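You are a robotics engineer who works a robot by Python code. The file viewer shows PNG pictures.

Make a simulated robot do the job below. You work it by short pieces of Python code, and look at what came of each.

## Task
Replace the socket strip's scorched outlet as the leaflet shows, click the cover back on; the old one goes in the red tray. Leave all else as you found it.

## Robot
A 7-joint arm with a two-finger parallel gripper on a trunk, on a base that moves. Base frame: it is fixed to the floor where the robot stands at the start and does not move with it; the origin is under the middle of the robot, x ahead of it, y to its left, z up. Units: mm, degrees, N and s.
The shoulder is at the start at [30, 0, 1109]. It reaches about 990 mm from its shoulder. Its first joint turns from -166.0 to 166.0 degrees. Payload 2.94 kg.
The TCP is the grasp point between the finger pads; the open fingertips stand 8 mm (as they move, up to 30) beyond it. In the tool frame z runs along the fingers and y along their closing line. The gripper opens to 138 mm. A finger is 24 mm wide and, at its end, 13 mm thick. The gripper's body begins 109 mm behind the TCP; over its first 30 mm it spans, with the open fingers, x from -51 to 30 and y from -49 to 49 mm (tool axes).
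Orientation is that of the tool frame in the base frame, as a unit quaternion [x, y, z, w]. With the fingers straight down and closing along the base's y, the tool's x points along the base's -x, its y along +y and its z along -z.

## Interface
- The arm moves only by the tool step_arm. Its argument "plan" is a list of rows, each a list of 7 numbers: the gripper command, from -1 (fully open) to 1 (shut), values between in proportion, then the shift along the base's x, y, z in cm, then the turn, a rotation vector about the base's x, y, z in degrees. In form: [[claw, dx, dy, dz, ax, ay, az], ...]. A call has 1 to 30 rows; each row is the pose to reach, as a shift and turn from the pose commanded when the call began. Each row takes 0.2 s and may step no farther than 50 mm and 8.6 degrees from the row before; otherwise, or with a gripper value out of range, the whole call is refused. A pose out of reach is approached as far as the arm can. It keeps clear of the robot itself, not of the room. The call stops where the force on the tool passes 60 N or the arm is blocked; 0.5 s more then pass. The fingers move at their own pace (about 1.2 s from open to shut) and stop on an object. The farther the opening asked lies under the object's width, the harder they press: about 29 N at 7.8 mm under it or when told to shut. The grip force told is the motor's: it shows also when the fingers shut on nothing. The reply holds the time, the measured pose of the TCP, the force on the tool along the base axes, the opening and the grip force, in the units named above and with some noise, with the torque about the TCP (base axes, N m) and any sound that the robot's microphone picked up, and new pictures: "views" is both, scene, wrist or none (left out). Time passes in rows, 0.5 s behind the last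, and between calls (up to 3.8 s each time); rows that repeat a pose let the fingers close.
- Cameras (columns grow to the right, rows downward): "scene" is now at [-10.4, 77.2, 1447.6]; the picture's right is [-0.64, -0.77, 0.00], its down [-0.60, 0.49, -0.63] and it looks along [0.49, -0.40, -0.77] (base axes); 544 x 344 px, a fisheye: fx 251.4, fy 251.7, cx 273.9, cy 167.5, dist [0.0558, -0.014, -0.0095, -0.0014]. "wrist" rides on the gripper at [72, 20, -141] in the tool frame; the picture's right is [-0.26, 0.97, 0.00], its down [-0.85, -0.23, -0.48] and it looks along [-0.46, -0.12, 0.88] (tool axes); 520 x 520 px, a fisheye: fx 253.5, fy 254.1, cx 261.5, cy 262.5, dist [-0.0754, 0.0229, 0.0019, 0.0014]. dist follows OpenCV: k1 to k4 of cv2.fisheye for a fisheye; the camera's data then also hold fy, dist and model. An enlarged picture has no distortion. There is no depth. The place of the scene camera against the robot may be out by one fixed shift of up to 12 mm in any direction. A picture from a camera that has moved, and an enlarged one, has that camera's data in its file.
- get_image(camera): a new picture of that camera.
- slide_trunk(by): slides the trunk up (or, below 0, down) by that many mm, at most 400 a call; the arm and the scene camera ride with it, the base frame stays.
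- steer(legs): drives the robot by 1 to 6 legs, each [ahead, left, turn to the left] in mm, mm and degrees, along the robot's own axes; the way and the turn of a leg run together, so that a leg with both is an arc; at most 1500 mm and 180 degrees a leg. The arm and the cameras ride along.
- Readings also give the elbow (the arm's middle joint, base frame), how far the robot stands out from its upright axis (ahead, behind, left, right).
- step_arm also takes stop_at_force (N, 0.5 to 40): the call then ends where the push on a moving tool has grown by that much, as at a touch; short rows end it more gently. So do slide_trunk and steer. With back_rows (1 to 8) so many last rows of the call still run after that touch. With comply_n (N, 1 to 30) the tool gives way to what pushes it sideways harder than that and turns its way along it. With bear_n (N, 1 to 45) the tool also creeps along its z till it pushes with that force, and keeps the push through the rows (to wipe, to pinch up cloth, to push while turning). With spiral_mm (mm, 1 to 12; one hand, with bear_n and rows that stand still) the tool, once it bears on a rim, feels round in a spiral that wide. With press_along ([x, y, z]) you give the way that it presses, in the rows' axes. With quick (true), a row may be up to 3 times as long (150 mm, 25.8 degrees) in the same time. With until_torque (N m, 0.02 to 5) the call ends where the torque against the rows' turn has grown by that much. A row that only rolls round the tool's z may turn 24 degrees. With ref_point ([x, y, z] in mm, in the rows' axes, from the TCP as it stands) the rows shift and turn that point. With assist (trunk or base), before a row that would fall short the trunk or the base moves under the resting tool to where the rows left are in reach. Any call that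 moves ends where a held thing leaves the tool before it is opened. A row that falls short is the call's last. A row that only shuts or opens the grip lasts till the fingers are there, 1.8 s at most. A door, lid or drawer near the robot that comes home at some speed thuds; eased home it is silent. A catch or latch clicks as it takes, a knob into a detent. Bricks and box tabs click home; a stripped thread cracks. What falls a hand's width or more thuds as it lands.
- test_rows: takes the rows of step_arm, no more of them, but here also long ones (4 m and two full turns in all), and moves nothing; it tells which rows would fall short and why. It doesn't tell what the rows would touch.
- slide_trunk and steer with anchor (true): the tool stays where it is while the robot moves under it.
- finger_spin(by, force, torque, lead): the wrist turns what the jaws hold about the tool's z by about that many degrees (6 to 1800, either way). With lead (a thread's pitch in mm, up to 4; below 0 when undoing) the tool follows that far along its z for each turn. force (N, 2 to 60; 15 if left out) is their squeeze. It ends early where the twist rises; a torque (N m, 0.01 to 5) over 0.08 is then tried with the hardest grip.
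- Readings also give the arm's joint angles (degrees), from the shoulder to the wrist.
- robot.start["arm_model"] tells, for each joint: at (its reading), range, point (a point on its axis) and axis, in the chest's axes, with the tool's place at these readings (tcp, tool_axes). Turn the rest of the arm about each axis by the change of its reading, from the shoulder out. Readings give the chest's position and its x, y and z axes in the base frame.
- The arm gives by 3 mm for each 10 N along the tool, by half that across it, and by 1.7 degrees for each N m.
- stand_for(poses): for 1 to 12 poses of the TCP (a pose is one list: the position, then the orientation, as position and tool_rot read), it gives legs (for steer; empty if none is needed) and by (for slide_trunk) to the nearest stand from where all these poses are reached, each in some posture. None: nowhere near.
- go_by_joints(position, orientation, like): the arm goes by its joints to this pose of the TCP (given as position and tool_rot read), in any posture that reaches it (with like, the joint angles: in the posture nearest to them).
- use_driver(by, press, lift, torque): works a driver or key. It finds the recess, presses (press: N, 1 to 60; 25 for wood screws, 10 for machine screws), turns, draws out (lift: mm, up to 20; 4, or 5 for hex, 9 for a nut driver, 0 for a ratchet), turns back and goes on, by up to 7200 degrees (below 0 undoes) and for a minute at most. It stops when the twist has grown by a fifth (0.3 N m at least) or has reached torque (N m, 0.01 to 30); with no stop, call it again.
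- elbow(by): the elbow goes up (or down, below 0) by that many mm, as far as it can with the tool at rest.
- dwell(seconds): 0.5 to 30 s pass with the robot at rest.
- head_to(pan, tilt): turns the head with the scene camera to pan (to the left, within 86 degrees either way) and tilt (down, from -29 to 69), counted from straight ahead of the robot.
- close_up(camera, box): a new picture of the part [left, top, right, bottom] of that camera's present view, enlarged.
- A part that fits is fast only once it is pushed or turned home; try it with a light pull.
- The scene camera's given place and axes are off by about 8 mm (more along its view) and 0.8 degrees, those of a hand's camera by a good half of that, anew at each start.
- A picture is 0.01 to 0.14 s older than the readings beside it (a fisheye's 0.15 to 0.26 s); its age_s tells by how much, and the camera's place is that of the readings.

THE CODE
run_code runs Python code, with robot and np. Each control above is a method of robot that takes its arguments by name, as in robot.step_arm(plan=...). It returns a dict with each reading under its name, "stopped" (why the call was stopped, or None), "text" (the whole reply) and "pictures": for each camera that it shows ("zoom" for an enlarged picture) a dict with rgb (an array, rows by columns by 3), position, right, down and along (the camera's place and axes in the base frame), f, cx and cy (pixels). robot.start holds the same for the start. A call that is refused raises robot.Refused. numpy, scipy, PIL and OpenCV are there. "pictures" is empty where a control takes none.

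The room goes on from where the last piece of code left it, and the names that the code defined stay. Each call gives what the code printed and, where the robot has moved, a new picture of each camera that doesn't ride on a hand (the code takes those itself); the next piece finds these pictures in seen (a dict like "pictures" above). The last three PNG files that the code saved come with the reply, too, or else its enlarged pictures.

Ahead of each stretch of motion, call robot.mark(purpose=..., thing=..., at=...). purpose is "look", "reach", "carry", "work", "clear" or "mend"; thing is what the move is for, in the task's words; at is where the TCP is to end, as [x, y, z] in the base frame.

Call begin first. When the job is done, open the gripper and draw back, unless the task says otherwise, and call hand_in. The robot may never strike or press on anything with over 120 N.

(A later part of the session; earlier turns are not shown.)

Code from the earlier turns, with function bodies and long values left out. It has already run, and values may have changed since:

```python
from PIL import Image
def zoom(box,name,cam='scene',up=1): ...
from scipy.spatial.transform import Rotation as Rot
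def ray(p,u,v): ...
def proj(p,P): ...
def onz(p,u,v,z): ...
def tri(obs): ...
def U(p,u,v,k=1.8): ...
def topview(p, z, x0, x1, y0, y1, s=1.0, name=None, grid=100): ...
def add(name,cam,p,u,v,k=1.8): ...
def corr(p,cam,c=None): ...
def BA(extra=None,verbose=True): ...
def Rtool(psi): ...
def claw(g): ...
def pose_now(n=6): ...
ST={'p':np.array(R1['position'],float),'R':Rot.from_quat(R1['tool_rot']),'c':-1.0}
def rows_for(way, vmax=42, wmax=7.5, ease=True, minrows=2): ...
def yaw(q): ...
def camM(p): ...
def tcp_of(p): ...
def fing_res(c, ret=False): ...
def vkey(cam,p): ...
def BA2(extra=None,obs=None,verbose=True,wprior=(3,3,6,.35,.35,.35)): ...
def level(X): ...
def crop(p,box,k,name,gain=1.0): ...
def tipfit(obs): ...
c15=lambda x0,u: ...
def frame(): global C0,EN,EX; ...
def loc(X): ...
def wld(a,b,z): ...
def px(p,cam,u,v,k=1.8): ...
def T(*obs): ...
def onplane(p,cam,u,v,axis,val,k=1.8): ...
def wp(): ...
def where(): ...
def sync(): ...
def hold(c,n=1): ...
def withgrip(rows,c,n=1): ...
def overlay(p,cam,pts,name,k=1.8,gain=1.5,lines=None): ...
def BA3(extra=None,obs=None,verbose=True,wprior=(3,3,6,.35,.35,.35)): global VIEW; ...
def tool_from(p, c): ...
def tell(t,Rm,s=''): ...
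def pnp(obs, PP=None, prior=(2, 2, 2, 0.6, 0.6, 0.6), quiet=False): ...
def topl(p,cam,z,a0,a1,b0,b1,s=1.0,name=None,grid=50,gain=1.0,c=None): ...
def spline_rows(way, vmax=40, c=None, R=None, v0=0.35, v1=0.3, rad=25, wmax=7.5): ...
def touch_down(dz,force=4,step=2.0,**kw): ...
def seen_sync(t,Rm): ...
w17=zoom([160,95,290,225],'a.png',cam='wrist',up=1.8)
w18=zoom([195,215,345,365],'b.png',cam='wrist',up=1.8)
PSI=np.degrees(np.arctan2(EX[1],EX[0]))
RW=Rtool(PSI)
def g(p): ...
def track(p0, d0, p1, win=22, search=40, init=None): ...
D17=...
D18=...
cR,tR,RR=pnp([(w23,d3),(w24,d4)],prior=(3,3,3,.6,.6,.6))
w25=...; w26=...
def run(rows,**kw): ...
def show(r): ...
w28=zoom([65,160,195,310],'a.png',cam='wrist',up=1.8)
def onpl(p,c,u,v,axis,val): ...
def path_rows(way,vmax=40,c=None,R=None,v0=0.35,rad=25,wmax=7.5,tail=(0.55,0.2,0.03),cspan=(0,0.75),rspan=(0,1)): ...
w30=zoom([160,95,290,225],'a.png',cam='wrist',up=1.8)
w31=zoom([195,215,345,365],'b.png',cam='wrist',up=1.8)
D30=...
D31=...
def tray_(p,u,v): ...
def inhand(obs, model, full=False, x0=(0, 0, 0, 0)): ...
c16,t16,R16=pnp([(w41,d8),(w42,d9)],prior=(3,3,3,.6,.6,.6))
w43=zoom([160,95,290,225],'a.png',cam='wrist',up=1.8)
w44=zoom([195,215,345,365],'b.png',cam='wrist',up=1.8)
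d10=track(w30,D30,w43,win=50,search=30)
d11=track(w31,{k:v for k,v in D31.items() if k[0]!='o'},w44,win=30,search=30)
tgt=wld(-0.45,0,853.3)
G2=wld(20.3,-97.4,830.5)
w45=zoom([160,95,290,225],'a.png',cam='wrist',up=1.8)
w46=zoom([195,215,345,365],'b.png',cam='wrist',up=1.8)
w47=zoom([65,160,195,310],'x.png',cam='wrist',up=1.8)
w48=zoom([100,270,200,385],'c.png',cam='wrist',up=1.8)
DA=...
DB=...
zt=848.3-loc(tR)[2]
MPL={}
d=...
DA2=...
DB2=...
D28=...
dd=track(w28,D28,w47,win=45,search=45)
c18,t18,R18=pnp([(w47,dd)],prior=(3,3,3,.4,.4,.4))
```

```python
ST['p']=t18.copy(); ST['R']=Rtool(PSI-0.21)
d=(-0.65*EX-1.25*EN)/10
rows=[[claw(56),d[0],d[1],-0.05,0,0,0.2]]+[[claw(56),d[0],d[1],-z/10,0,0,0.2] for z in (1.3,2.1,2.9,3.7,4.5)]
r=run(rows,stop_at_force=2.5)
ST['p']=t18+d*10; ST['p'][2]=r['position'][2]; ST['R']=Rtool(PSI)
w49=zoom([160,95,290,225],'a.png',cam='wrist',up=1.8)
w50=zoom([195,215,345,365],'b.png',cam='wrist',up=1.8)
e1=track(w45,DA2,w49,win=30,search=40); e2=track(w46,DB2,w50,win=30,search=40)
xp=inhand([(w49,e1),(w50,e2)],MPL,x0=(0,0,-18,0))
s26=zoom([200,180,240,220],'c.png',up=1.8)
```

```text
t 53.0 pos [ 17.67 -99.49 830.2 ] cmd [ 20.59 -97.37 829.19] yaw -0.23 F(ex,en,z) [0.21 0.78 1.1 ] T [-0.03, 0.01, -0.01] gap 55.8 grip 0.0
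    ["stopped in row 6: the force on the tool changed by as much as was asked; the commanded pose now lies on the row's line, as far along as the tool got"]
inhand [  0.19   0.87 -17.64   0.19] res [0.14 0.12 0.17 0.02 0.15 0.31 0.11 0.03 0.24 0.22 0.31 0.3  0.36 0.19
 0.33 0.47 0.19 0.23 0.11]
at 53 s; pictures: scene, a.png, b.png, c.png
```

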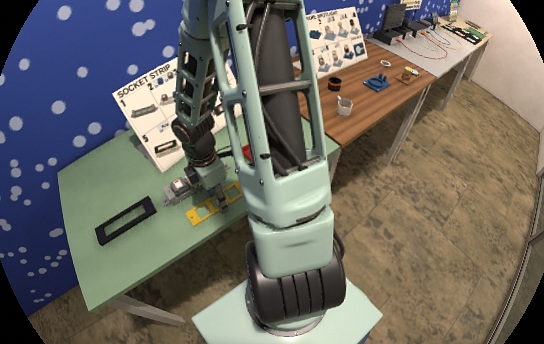

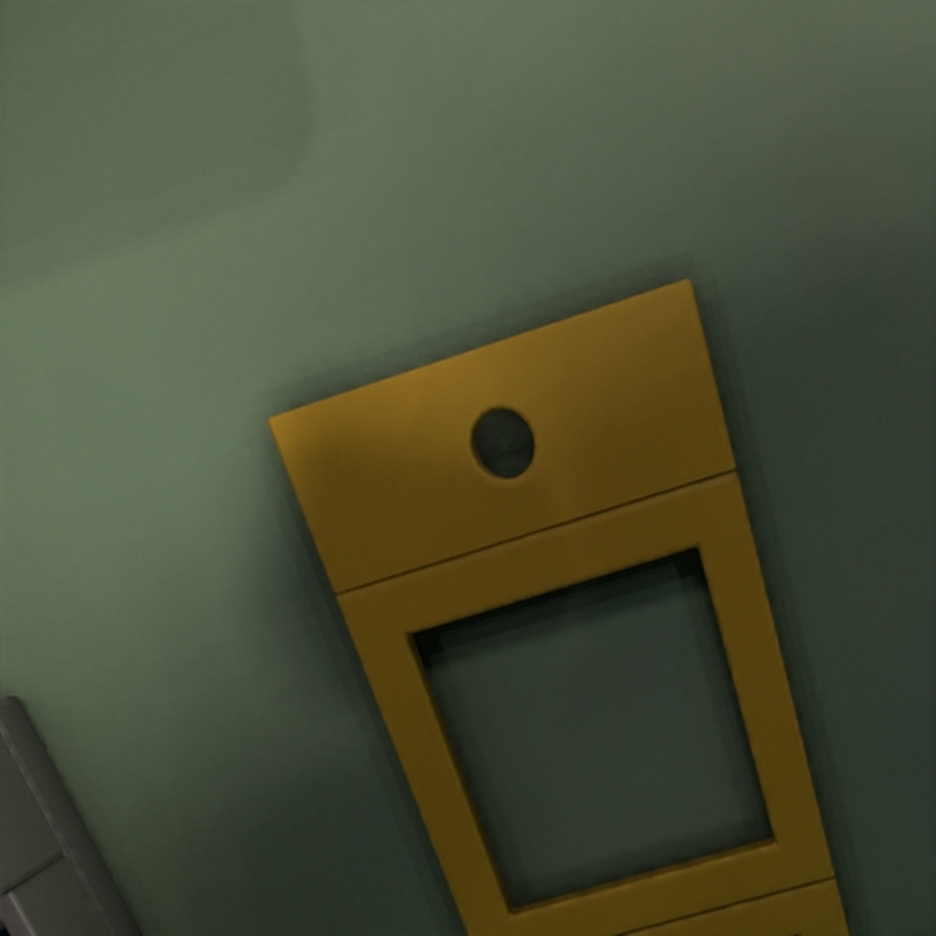

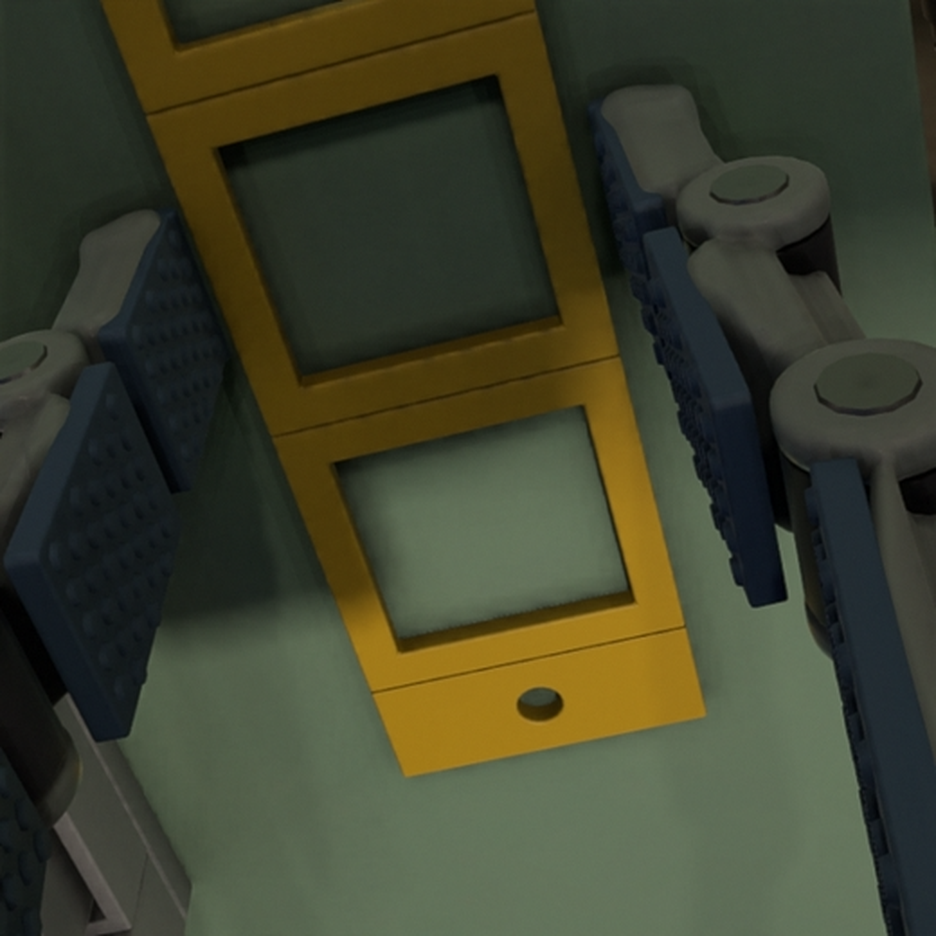

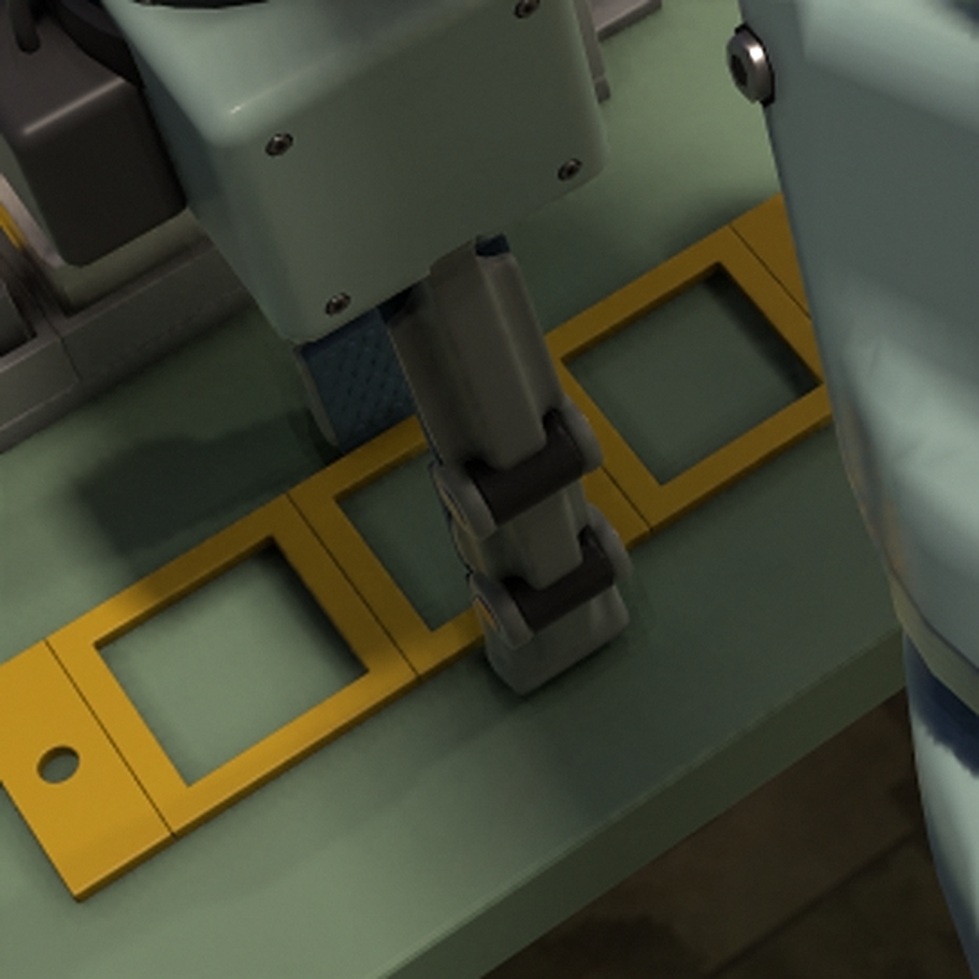

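```python
r=run(hold(1.0))
w51=zoom([160,95,290,225],'a.png',cam='wrist',up=1.8)
w52=zoom([195,215,345,365],'b.png',cam='wrist',up=1.8)
e3=track(w49,e1,w51,win=30,search=25); e4=track(w50,e2,w52,win=30,search=25)
xp=inhand([(w51,e3),(w52,e4)],MPL,full=True,x0=(0,0,-18,0))
if 49<r['finger_gap']<54 and abs(xp[4])<2 and abs(xp[5])<2:
    ST['p']=wld(19.9,-98.2,827.4); ST['R']=Rtool(PSI-0.2)
    robot.mark(purpose='carry',thing='yellow retaining plate',at=wld(0,0,866).tolist())
    rows=path_rows([wld(19.9,-98.2,897),wld(0,0,897),wld(0,0,882)],R=RW,rad=18,vmax=26,v0=0.2,tail=(0.5,0.25,0.08,0.01))
    r=run(rows)
    t,Rm,W19=where()
    w53=zoom([160,95,290,225],'a.png',cam='wrist',up=1.8)
    w54=zoom([195,215,345,365],'b.png',cam='wrist',up=1.8)
    s27=zoom([160,140,235,215],'c.png',up=1.8)
```

```text
t 53.9 pos [ 17.59 -99.68 830.5 ] cmd [ 20.07 -98.36 830.2 ] yaw -0.23 F(ex,en,z) [-0.45 -0.57  0.3 ] T [0.02, 0.0, 0.01] gap 52.0 grip 27.7
    ['mean force: [0.11, 0.07, 0.37]']
inhand [  0.14  -0.05 -18.25  -0.09   0.     0.31] res [0.11 0.24 0.15 0.09 0.19 0.18 0.1  0.12 0.15 0.05 0.23 0.26 0.29 0.14
 0.26 0.43 0.13 0.2  0.16]
t 56.3 pos [ -2.58   0.46 884.4 ] cmd [  0.   0. 882.] yaw 0.19 F(ex,en,z) [-0.74 -0.24 -0.6 ] T [0.0, -0.03, 0.02] gap 52.0 grip 28.5
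cam-TCP [701.08   0.02 882.25] local [ -1.32   0.69 882.25] yaw -67.88 tilt(ex,en) [-0.08 -0.17]
at 56 s; pictures: scene, a.png, b.png, c.png
```

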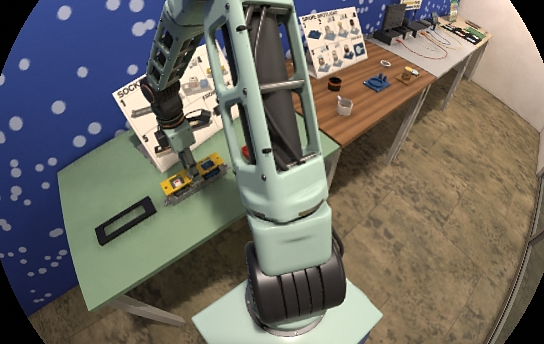

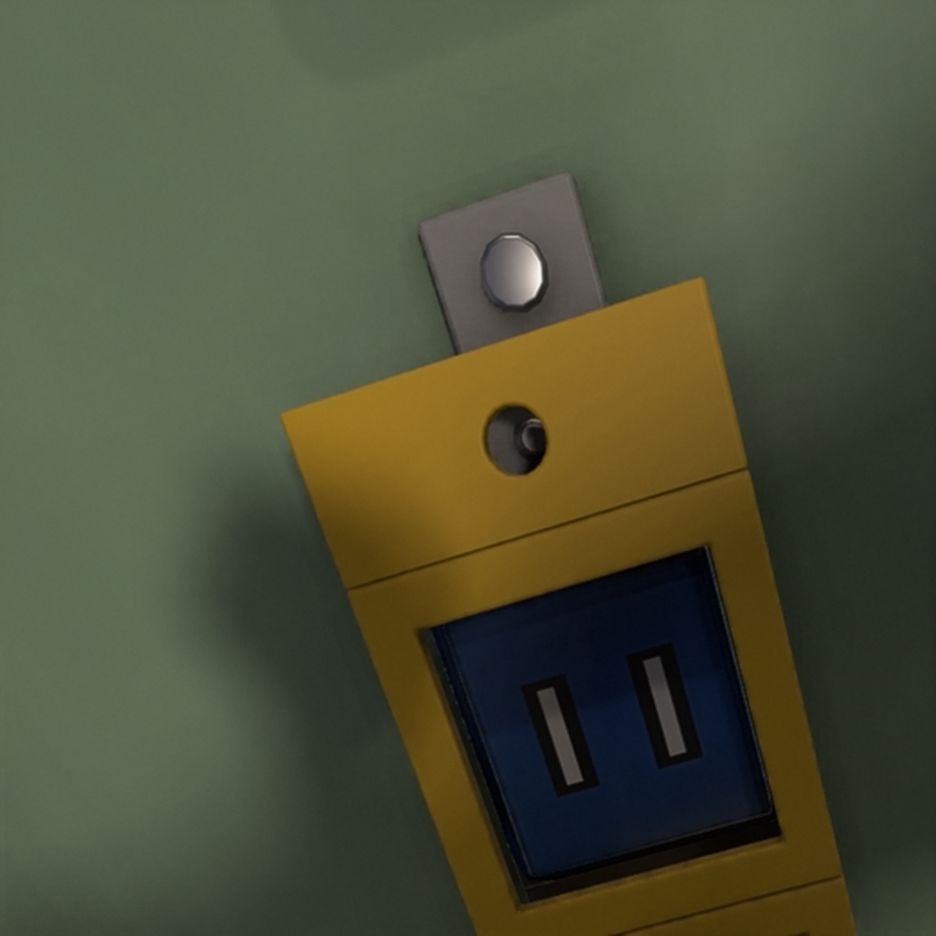

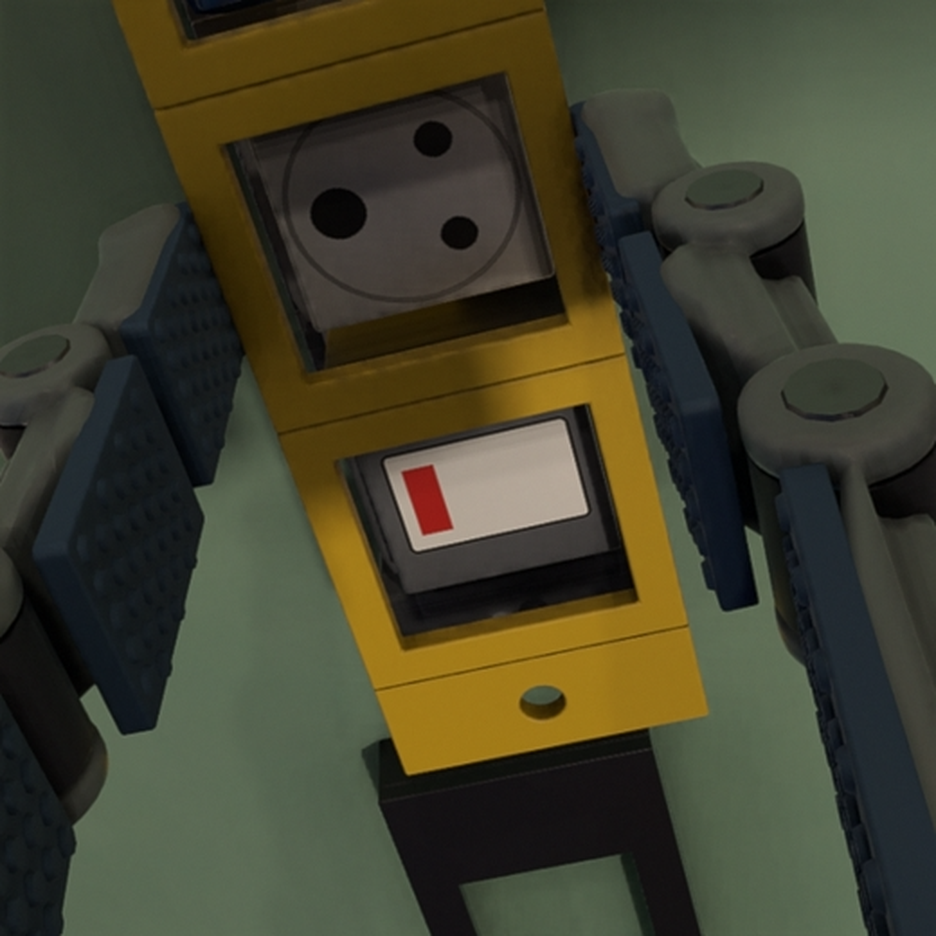

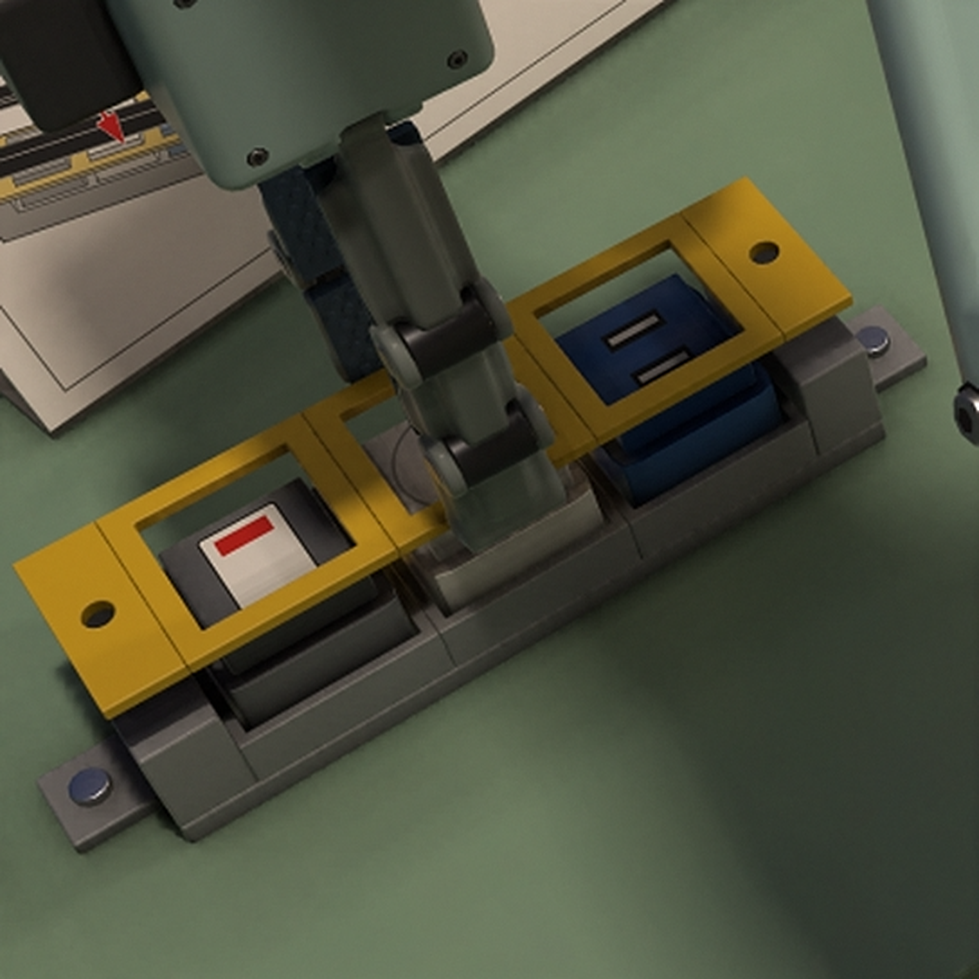

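```python
D53=dict(tRR=(418,224),tFR=(572,172),scR=(514,271),u1=(560,736),u2=(665,706),bRL=(527,879))
D54=dict(rRR=(402,471),rFR=(433,464),rFL=(453,529),rRL=(423,535),gRL=(406,594))
c19,t19,R19=pnp([(w53,D53),(w54,D54)],prior=(3,3,3,.4,.4,.4))
print('new outlet',[onpl(w54,c19,u,v,2,854.5) for u,v in [(339,213),(433,139),(459,233)]])
e5=track(w51,e3,w53,win=14,search=15); e6=track(w52,e4,w54,win=14,search=15)
print(e5.keys(),e6.keys())
xp=inhand([(w53,e5),(w54,e6)],MPL,full=True,x0=(0,0,-18,0))
def objpose(t,Rm,x,model):
    F=np.diag([1,-1,-1.]); Rr=Rot.from_rotvec(np.radians([x[4],x[5],x[3]]))
    return {n:loc(t+Rm@(F@(Rr.apply(np.array(m,float))+x[:3]))) for n,m in model.items()}
o=objpose(t19,R19,xp,MPL)
for k in ('hL','hR','yRR','yFR','yRL','yFL','w2RR','w2FL'): print(k,o[k])
print('seated ref',{k:v for k,v in objpose(tR,RR,np.array([0,0,zt,0,0,0]),MPL).items() if k in('hL','hR')})
```

```text
res [1.  1.1 1.4 0.2 0.5 5.  0.7 0.8 0.2 1.3 1.3] v [ 1.23 -0.34 -1.67 -0.09 -0.2  -0.14]
seen local [ -0.64  -0.13 883.69] yaw rel 0.16 tilt(ex,en) [-0.1   0.09]
new outlet [array([  0.32,   8.87, 854.5 ]), array([  7.8,  -7. , 854.5]), array([ -7.26,  -6.91, 854.5 ])]
dict_keys(['yRR', 'yFR', 'w3RR', 'w3FR', 'w3FL', 'sRR', 'sFR']) dict_keys(['yFL', 'hL', 'w2RR', 'w2FR', 'w2FL', 'w2RL', 'w1FL', 'w1RL'])
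inhand [  0.18   0.02 -18.2   -0.12  -0.16   0.31] res [0.11 0.27 0.3  0.19 0.21 0.05 0.16 0.12 0.28 0.15 0.46 0.08 0.19 0.1
 0.25]
hL [-87.89  -0.18 866.12]
hR [ 87.86  -0.03 864.85]
yRR [ 97.58  25.9  864.75]
yFR [ 97.51 -25.81 864.82]
yRL [-98.15  25.71 866.16]
yFL [-97.67 -25.88 866.22]
w2RR [ 18.8   19.07 865.33]
w2FL [-19.5  -19.42 865.65]
seated ref {'hR': array([ 88.43,  -0.03, 847.98]), 'hL': array([-87.32,  -0.06, 848.62])}
at 56 s; pictures: none, as the robot has not moved
```

```python
ST['p']=t19.copy()
d=(0.5*EX-0.15*EN)/10
robot.mark(purpose='work',thing='yellow retaining plate',at=wld(0,0,866).tolist())
rows=[[1,d[0],d[1],-z/10,0,0,-0.04] for z in (1.5,4,6.5,9,11.5,14,16,18,20,22)]
r=run(rows,stop_at_force=5)
w55=zoom([160,95,290,225],'a.png',cam='wrist',up=1.8)
w56=zoom([195,215,345,365],'b.png',cam='wrist',up=1.8)
s28=zoom([160,145,235,220],'c.png',up=1.8)
f1=track(w17,{k:v for k,v in D17.items() if k[0] not in 'yp'},w55,win=45,search=45); f2=track(w18,{k:v for k,v in D18.items() if k[0] in 'rg'},w56,win=30,search=45)
c20,t20,R20=pnp([(w55,f1),(w56,f2)],prior=(3,3,3,.4,.4,.4))
```

```text
t 57.9 pos [ -1.23  -0.19 877.8 ] cmd [ -0.51  -0.17 877.82] yaw 0.19 F(ex,en,z) [0.74 0.24 0.4 ] T [0.0, 0.01, -0.01] gap 52.0 grip 28.3
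    ["stopped in row 5: the force on the tool changed by as much as was asked; the commanded pose now lies on the row's line, as far along as the tool got"]
res [0.6 0.7 0.1 0.1 0.5 0.4 0.7 0.3 0.6] v [ 0.96 -0.86  1.29 -0.18 -0.21 -0.08]
seen local [  0.84  -0.42 876.19] yaw rel 0.19 tilt(ex,en) [-0.13  0.04]
at 58 s; pictures: scene, a.png, b.png, c.png
```

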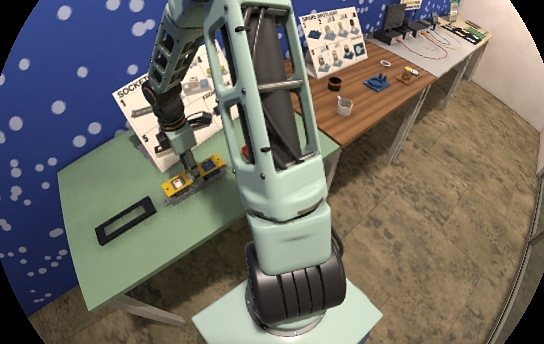

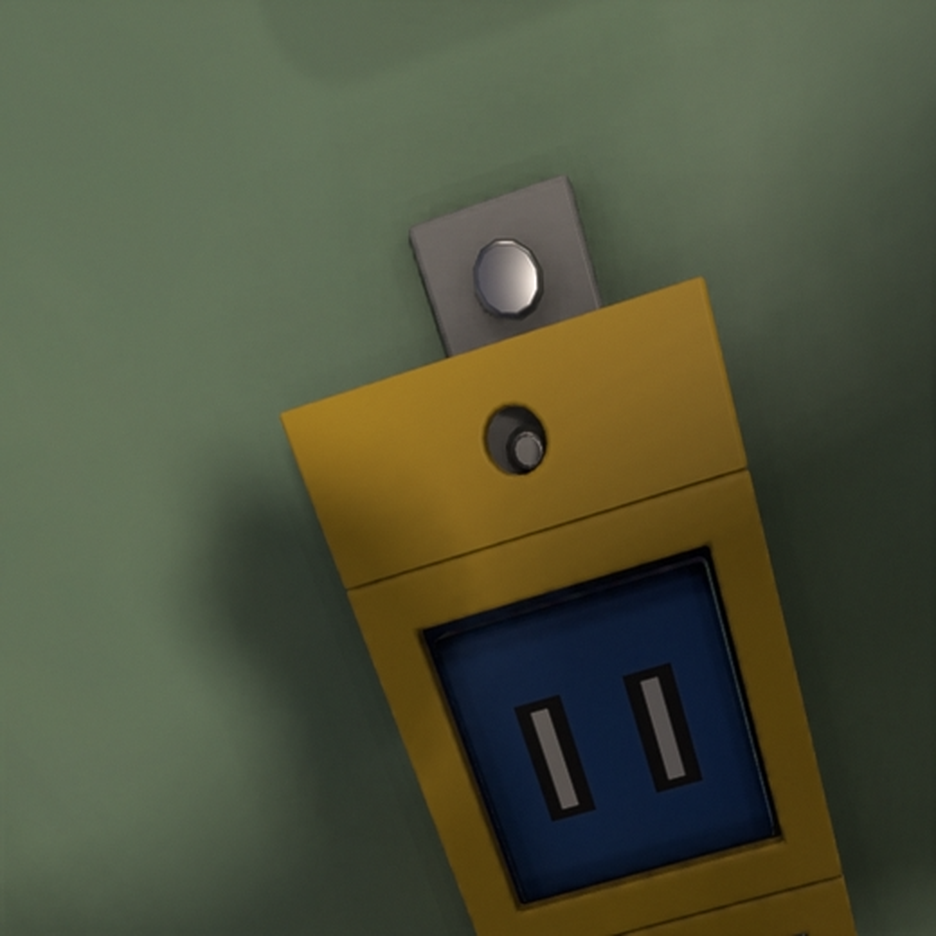

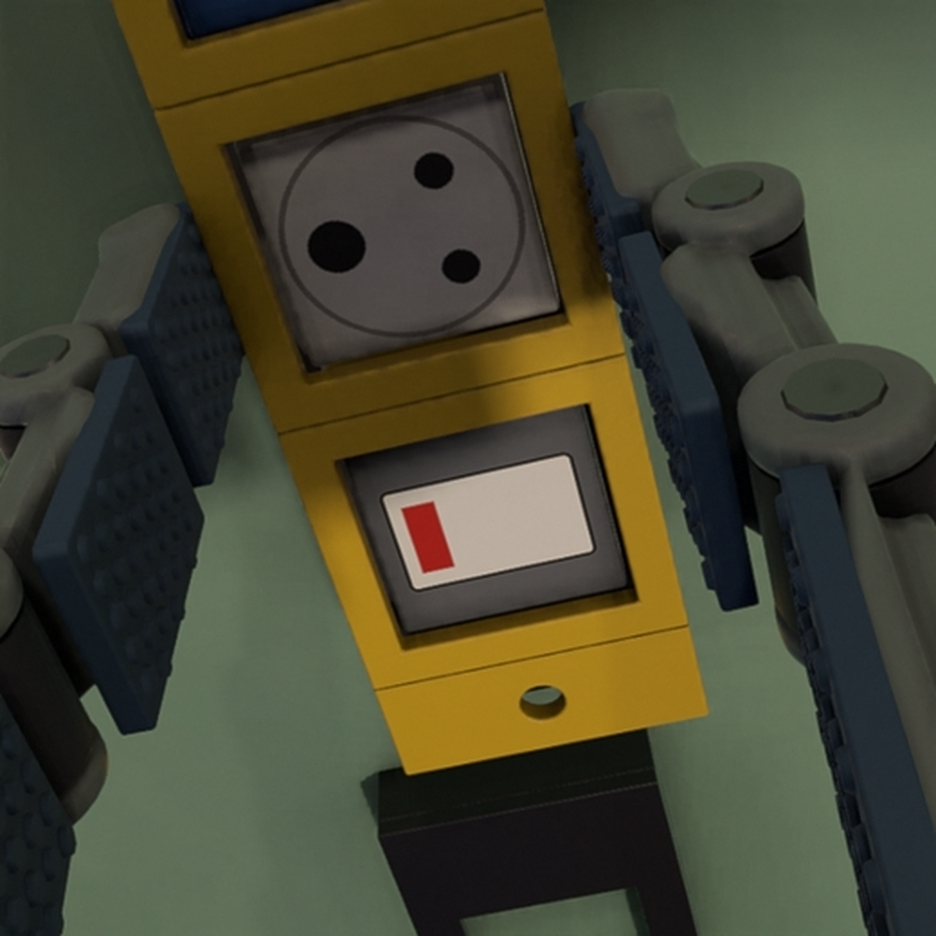

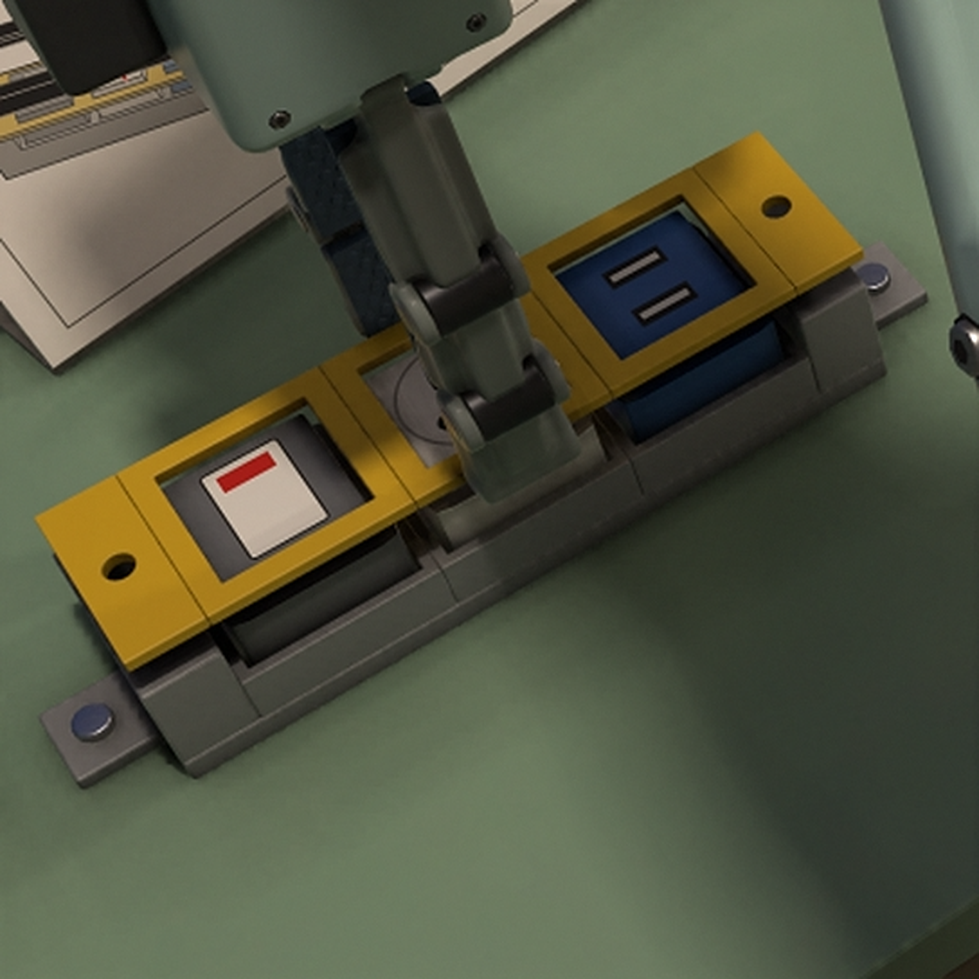

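```python
e7=track(w53,e5,w55,win=14,search=10); e8=track(w54,e6,w56,win=14,search=10)
xp2=inhand([(w55,e7),(w56,e8)],MPL,full=True,x0=(0,0,-18,0))
o=objpose(t20,R20,xp,MPL); print(o['hL'],o['hR'])
print('new outlet',[onpl(w56,c20,u,v,2,854.5) for u,v in [(336,246),(434,171),(461,266)]])
ST['p']=t20.copy()
robot.mark(purpose='mend',thing='yellow retaining plate',at=wld(0,-0.1,877).tolist())
d=(-0.9*EX+0.25*EN)/10
r=run([[1,d[0]*.3,d[1]*.3,0.08,0,0,-0.03],[1,d[0],d[1],0.08,0,0,-0.1]])
def look_plate():
    global w57,w58
    w57=zoom([160,95,290,225],'a.png',cam='wrist',up=1.8)
    w58=zoom([195,215,345,365],'b.png',cam='wrist',up=1.8)
    g1=track(w55,dict(tRR=(410,229),tFR=(567,175),scR=(508,278),u1=(555,759),u2=(663,727)),w57,win=45,search=40)
    g2=track(w56,dict(rRR=(402,508),rFR=(434,501),rFL=(454,566),rRL=(423,573)),w58,win=25,search=40)
    c,t,Rm=pnp([(w57,g1),(w58,g2)],prior=(3,3,3,.3,.3,.3))
    o=objpose(t,Rm,xp,MPL); print(len(g1),len(g2),'holes',o['hL'],o['hR'])
    return c,t,Rm
c21,t21,R21=look_plate()
```

```text
inhand [  0.18  -0.01 -18.15  -0.12  -0.15   0.28] res [0.13 0.23 0.21 0.55 0.17 0.06 0.14 0.09 0.36 0.09 0.92 0.08 0.25 0.14
 0.24]
[-86.42  -0.53 858.67] [ 89.34  -0.29 857.31]
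new outlet [array([  0.35,   9.07, 854.5 ]), array([  7.74,  -6.94, 854.5 ]), array([ -7.23,  -6.92, 854.5 ])]
t 58.5 pos [ -1.1   -0.68 877.6 ] cmd [ -0.06  -0.17 876.99] yaw 0.19 F(ex,en,z) [ 0.02 -0.76  0.3 ] T [-0.02, -0.01, 0.0] gap 52.0 grip 27.9
res [1.1 0.6 1.4 2.  1.4 0.1 0.9 0.6 0.5] v [-2.14 -1.29 -0.07 -0.02  0.57  0.08]
seen local [  0.06  -0.6  876.43] yaw rel 0.42 tilt(ex,en) [-0.27 -0.75]
5 4 holes [-87.23  -1.3  859.12] [ 88.5   -0.37 857.33]
at 59 s; pictures: scene, a.png, b.png
```

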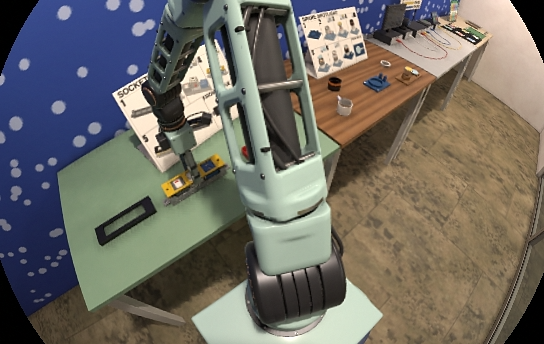

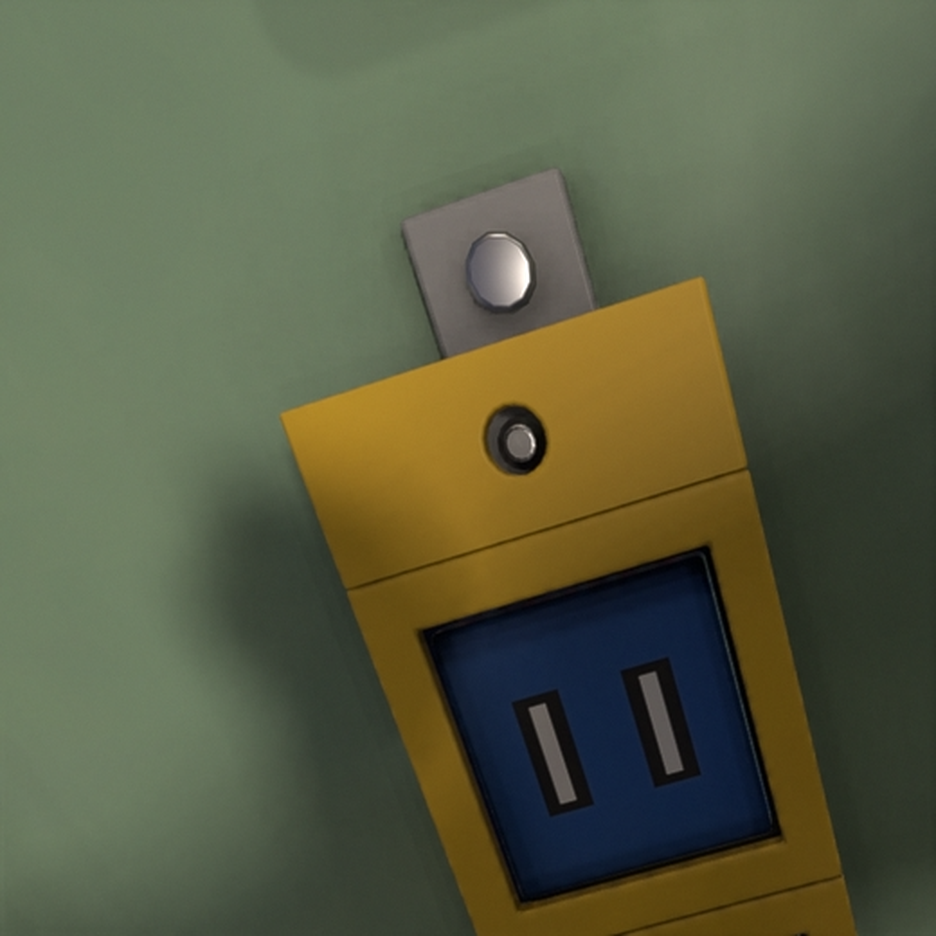

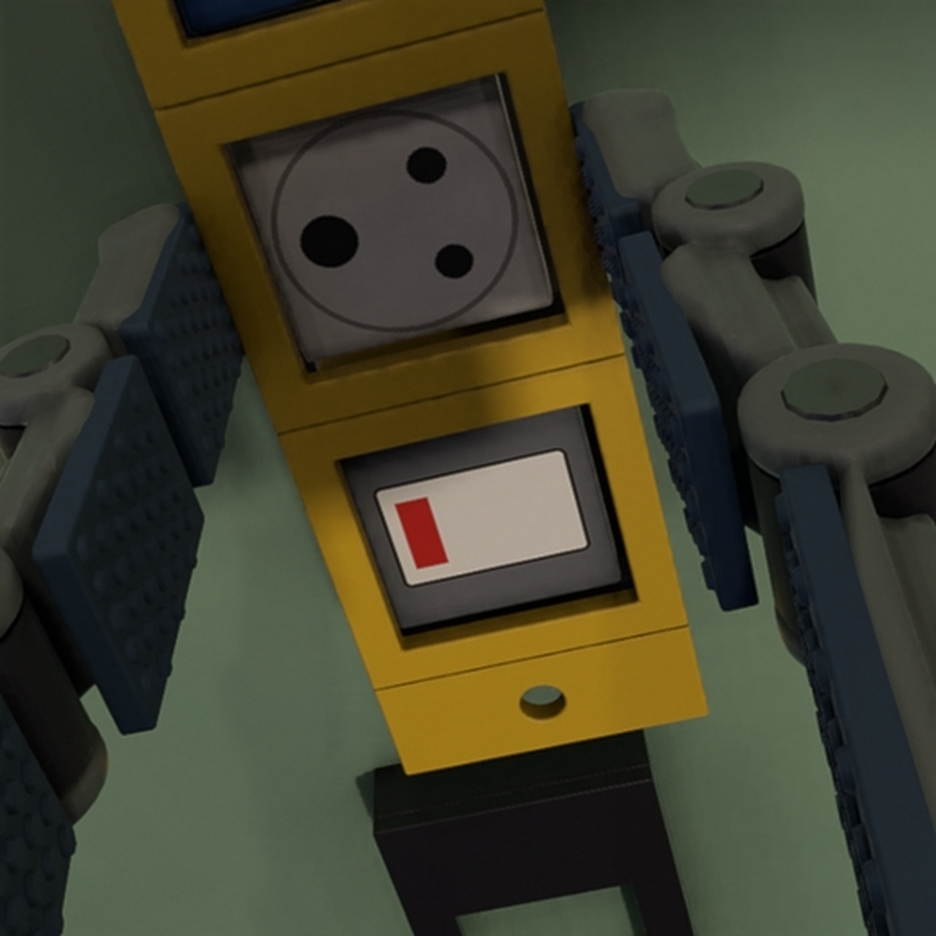

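```python
ST['p']=wld(-0.04,-1.05,876.5)
d=(0.75*EN-0.1*EX)/10
robot.mark(purpose='work',thing='yellow retaining plate',at=wld(0,-0.3,866).tolist())
rows=[[1,d[0],d[1],0,0,0,-0.05]]+[[1,d[0],d[1],-z/10,0,0,-0.05] for z in (0.7,2,4,6,8,10,12,14)]
r=run(rows,stop_at_force=5)
c21,t21,R21=look_plate()
s29=zoom([160,145,235,220],'c.png',up=1.8)
```

```text
t 60.1 pos [ -2.1    0.59 877.7 ] cmd [ -0.03  -1.11 877.59] yaw 0.19 F(ex,en,z) [-0.63  0.58  0.2 ] T [-0.02, 0.04, 0.03] gap 52.0 grip 28.0
    ["stopped in row 5: the force on the tool changed by as much as was asked; the commanded pose now lies on the row's line, as far along as the tool got"]
res [1.  0.1 1.4 0.4 0.1 0.2 0.7 0.1 0.5] v [ 0.22 -1.14  0.83 -0.11 -0.05 -0.08]
seen local [ -0.36   0.88 876.24] yaw rel 0.24 tilt(ex,en) [-0.19 -0.12]
5 4 holes [-87.64   0.63 858.8 ] [ 88.12   1.04 857.27]
at 60 s; pictures: scene, a.png, b.png, c.png
```

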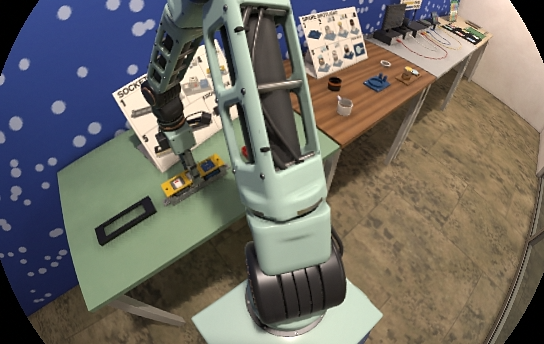

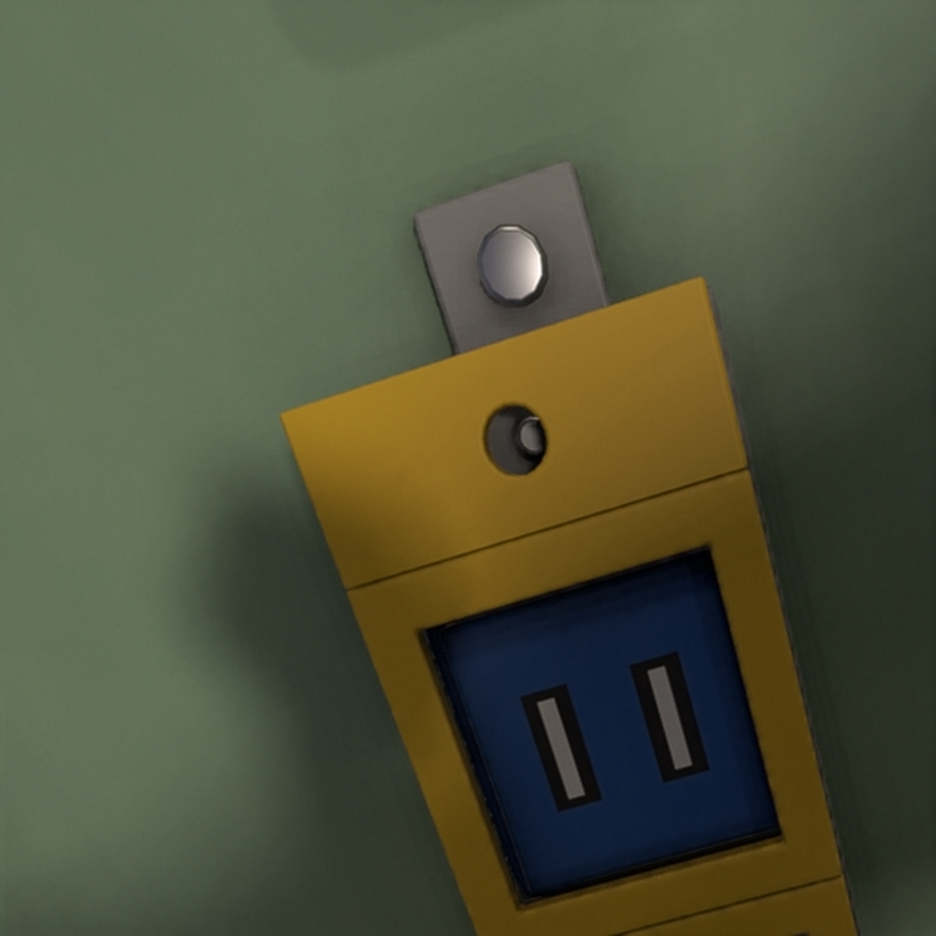

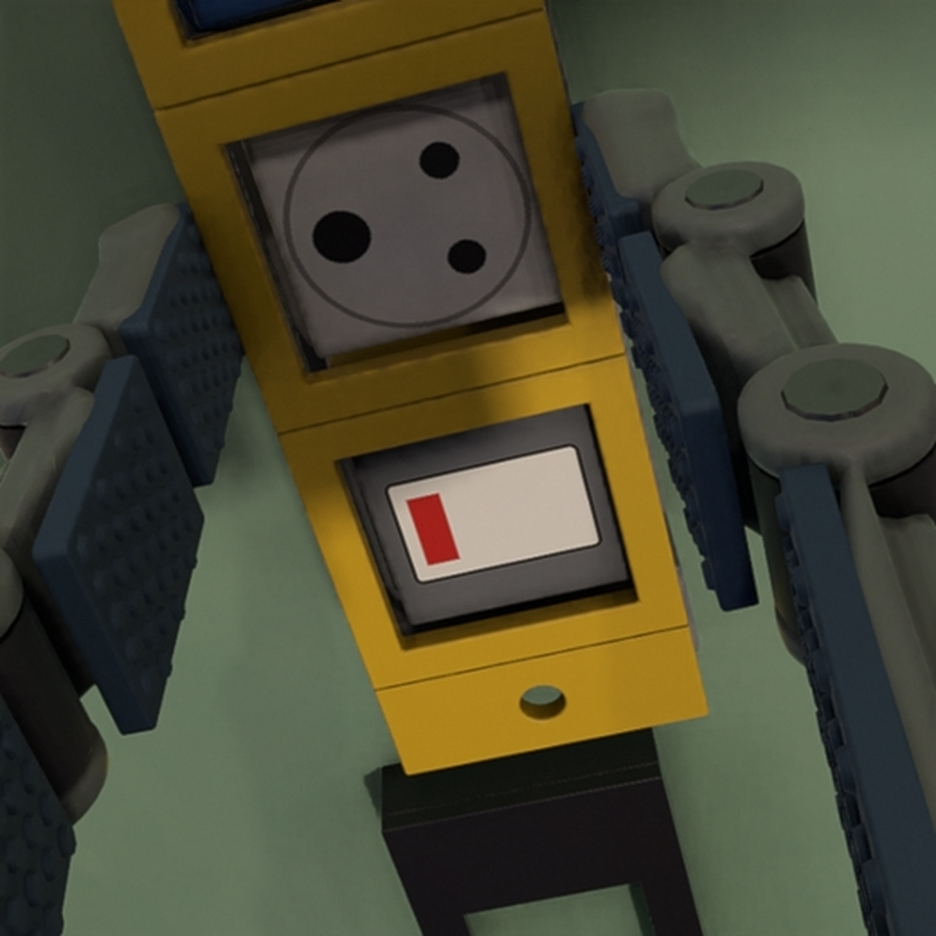

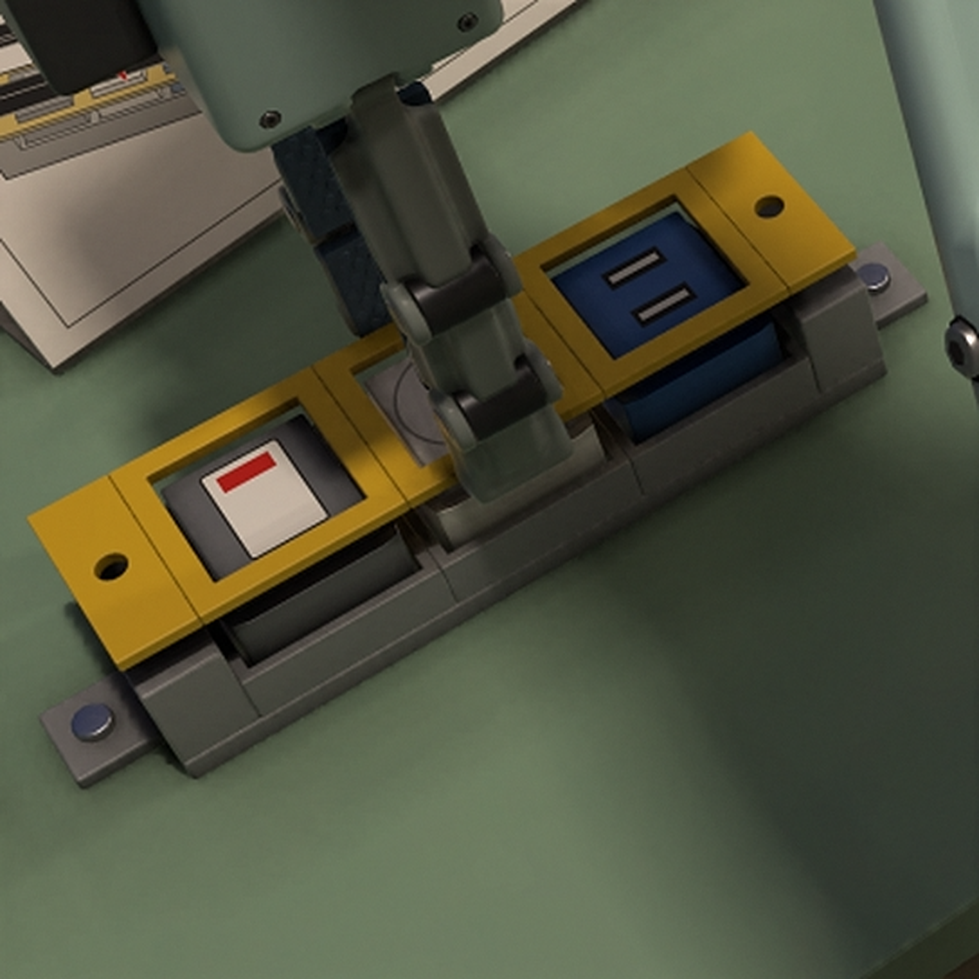

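```python
ST['p']=t21.copy()
d=(0.3*EX-1.05*EN)/10
robot.mark(purpose='mend',thing='yellow retaining plate',at=wld(0,-0.3,866).tolist())
rows=[[1,d[0]*a,d[1]*a,-z/10,0,0,-0.08*a] for a,z in ((0.5,0.4),(1,0.9),(1,1.6),(1,3),(1,5),(1,7),(1,9),(1,11),(1,13),(1,15))]
r=run(rows,stop_at_force=8)
c21,t21,R21=look_plate()
s29=zoom([160,145,235,220],'c.png',up=1.8)
```

```text
t 62.7 pos [ -2.25  -0.32 868.5 ] cmd [ -0.21   0.33 868.5 ] yaw -0.23 F(ex,en,z) [-0.87  1.32  0.9 ] T [-0.05, -0.07, 0.1] gap 52.0 grip 28.6
    ["stopped in row 10: the force on the tool changed by as much as was asked; the commanded pose now lies on the row's line, as far along as the tool got"]
res [1.2 1.  1.5 0.8 1.8 0.6 0.8 0.6 0.6] v [-1.74 -0.65 -0.23 -0.23  0.36  0.09]
seen local [ -0.05   0.15 866.63] yaw rel -0.13 tilt(ex,en) [-0.37 -0.43]
5 4 holes [-87.37   0.39 849.46] [ 88.36  -0.36 847.39]
at 63 s; pictures: scene, a.png, b.png, c.png
```

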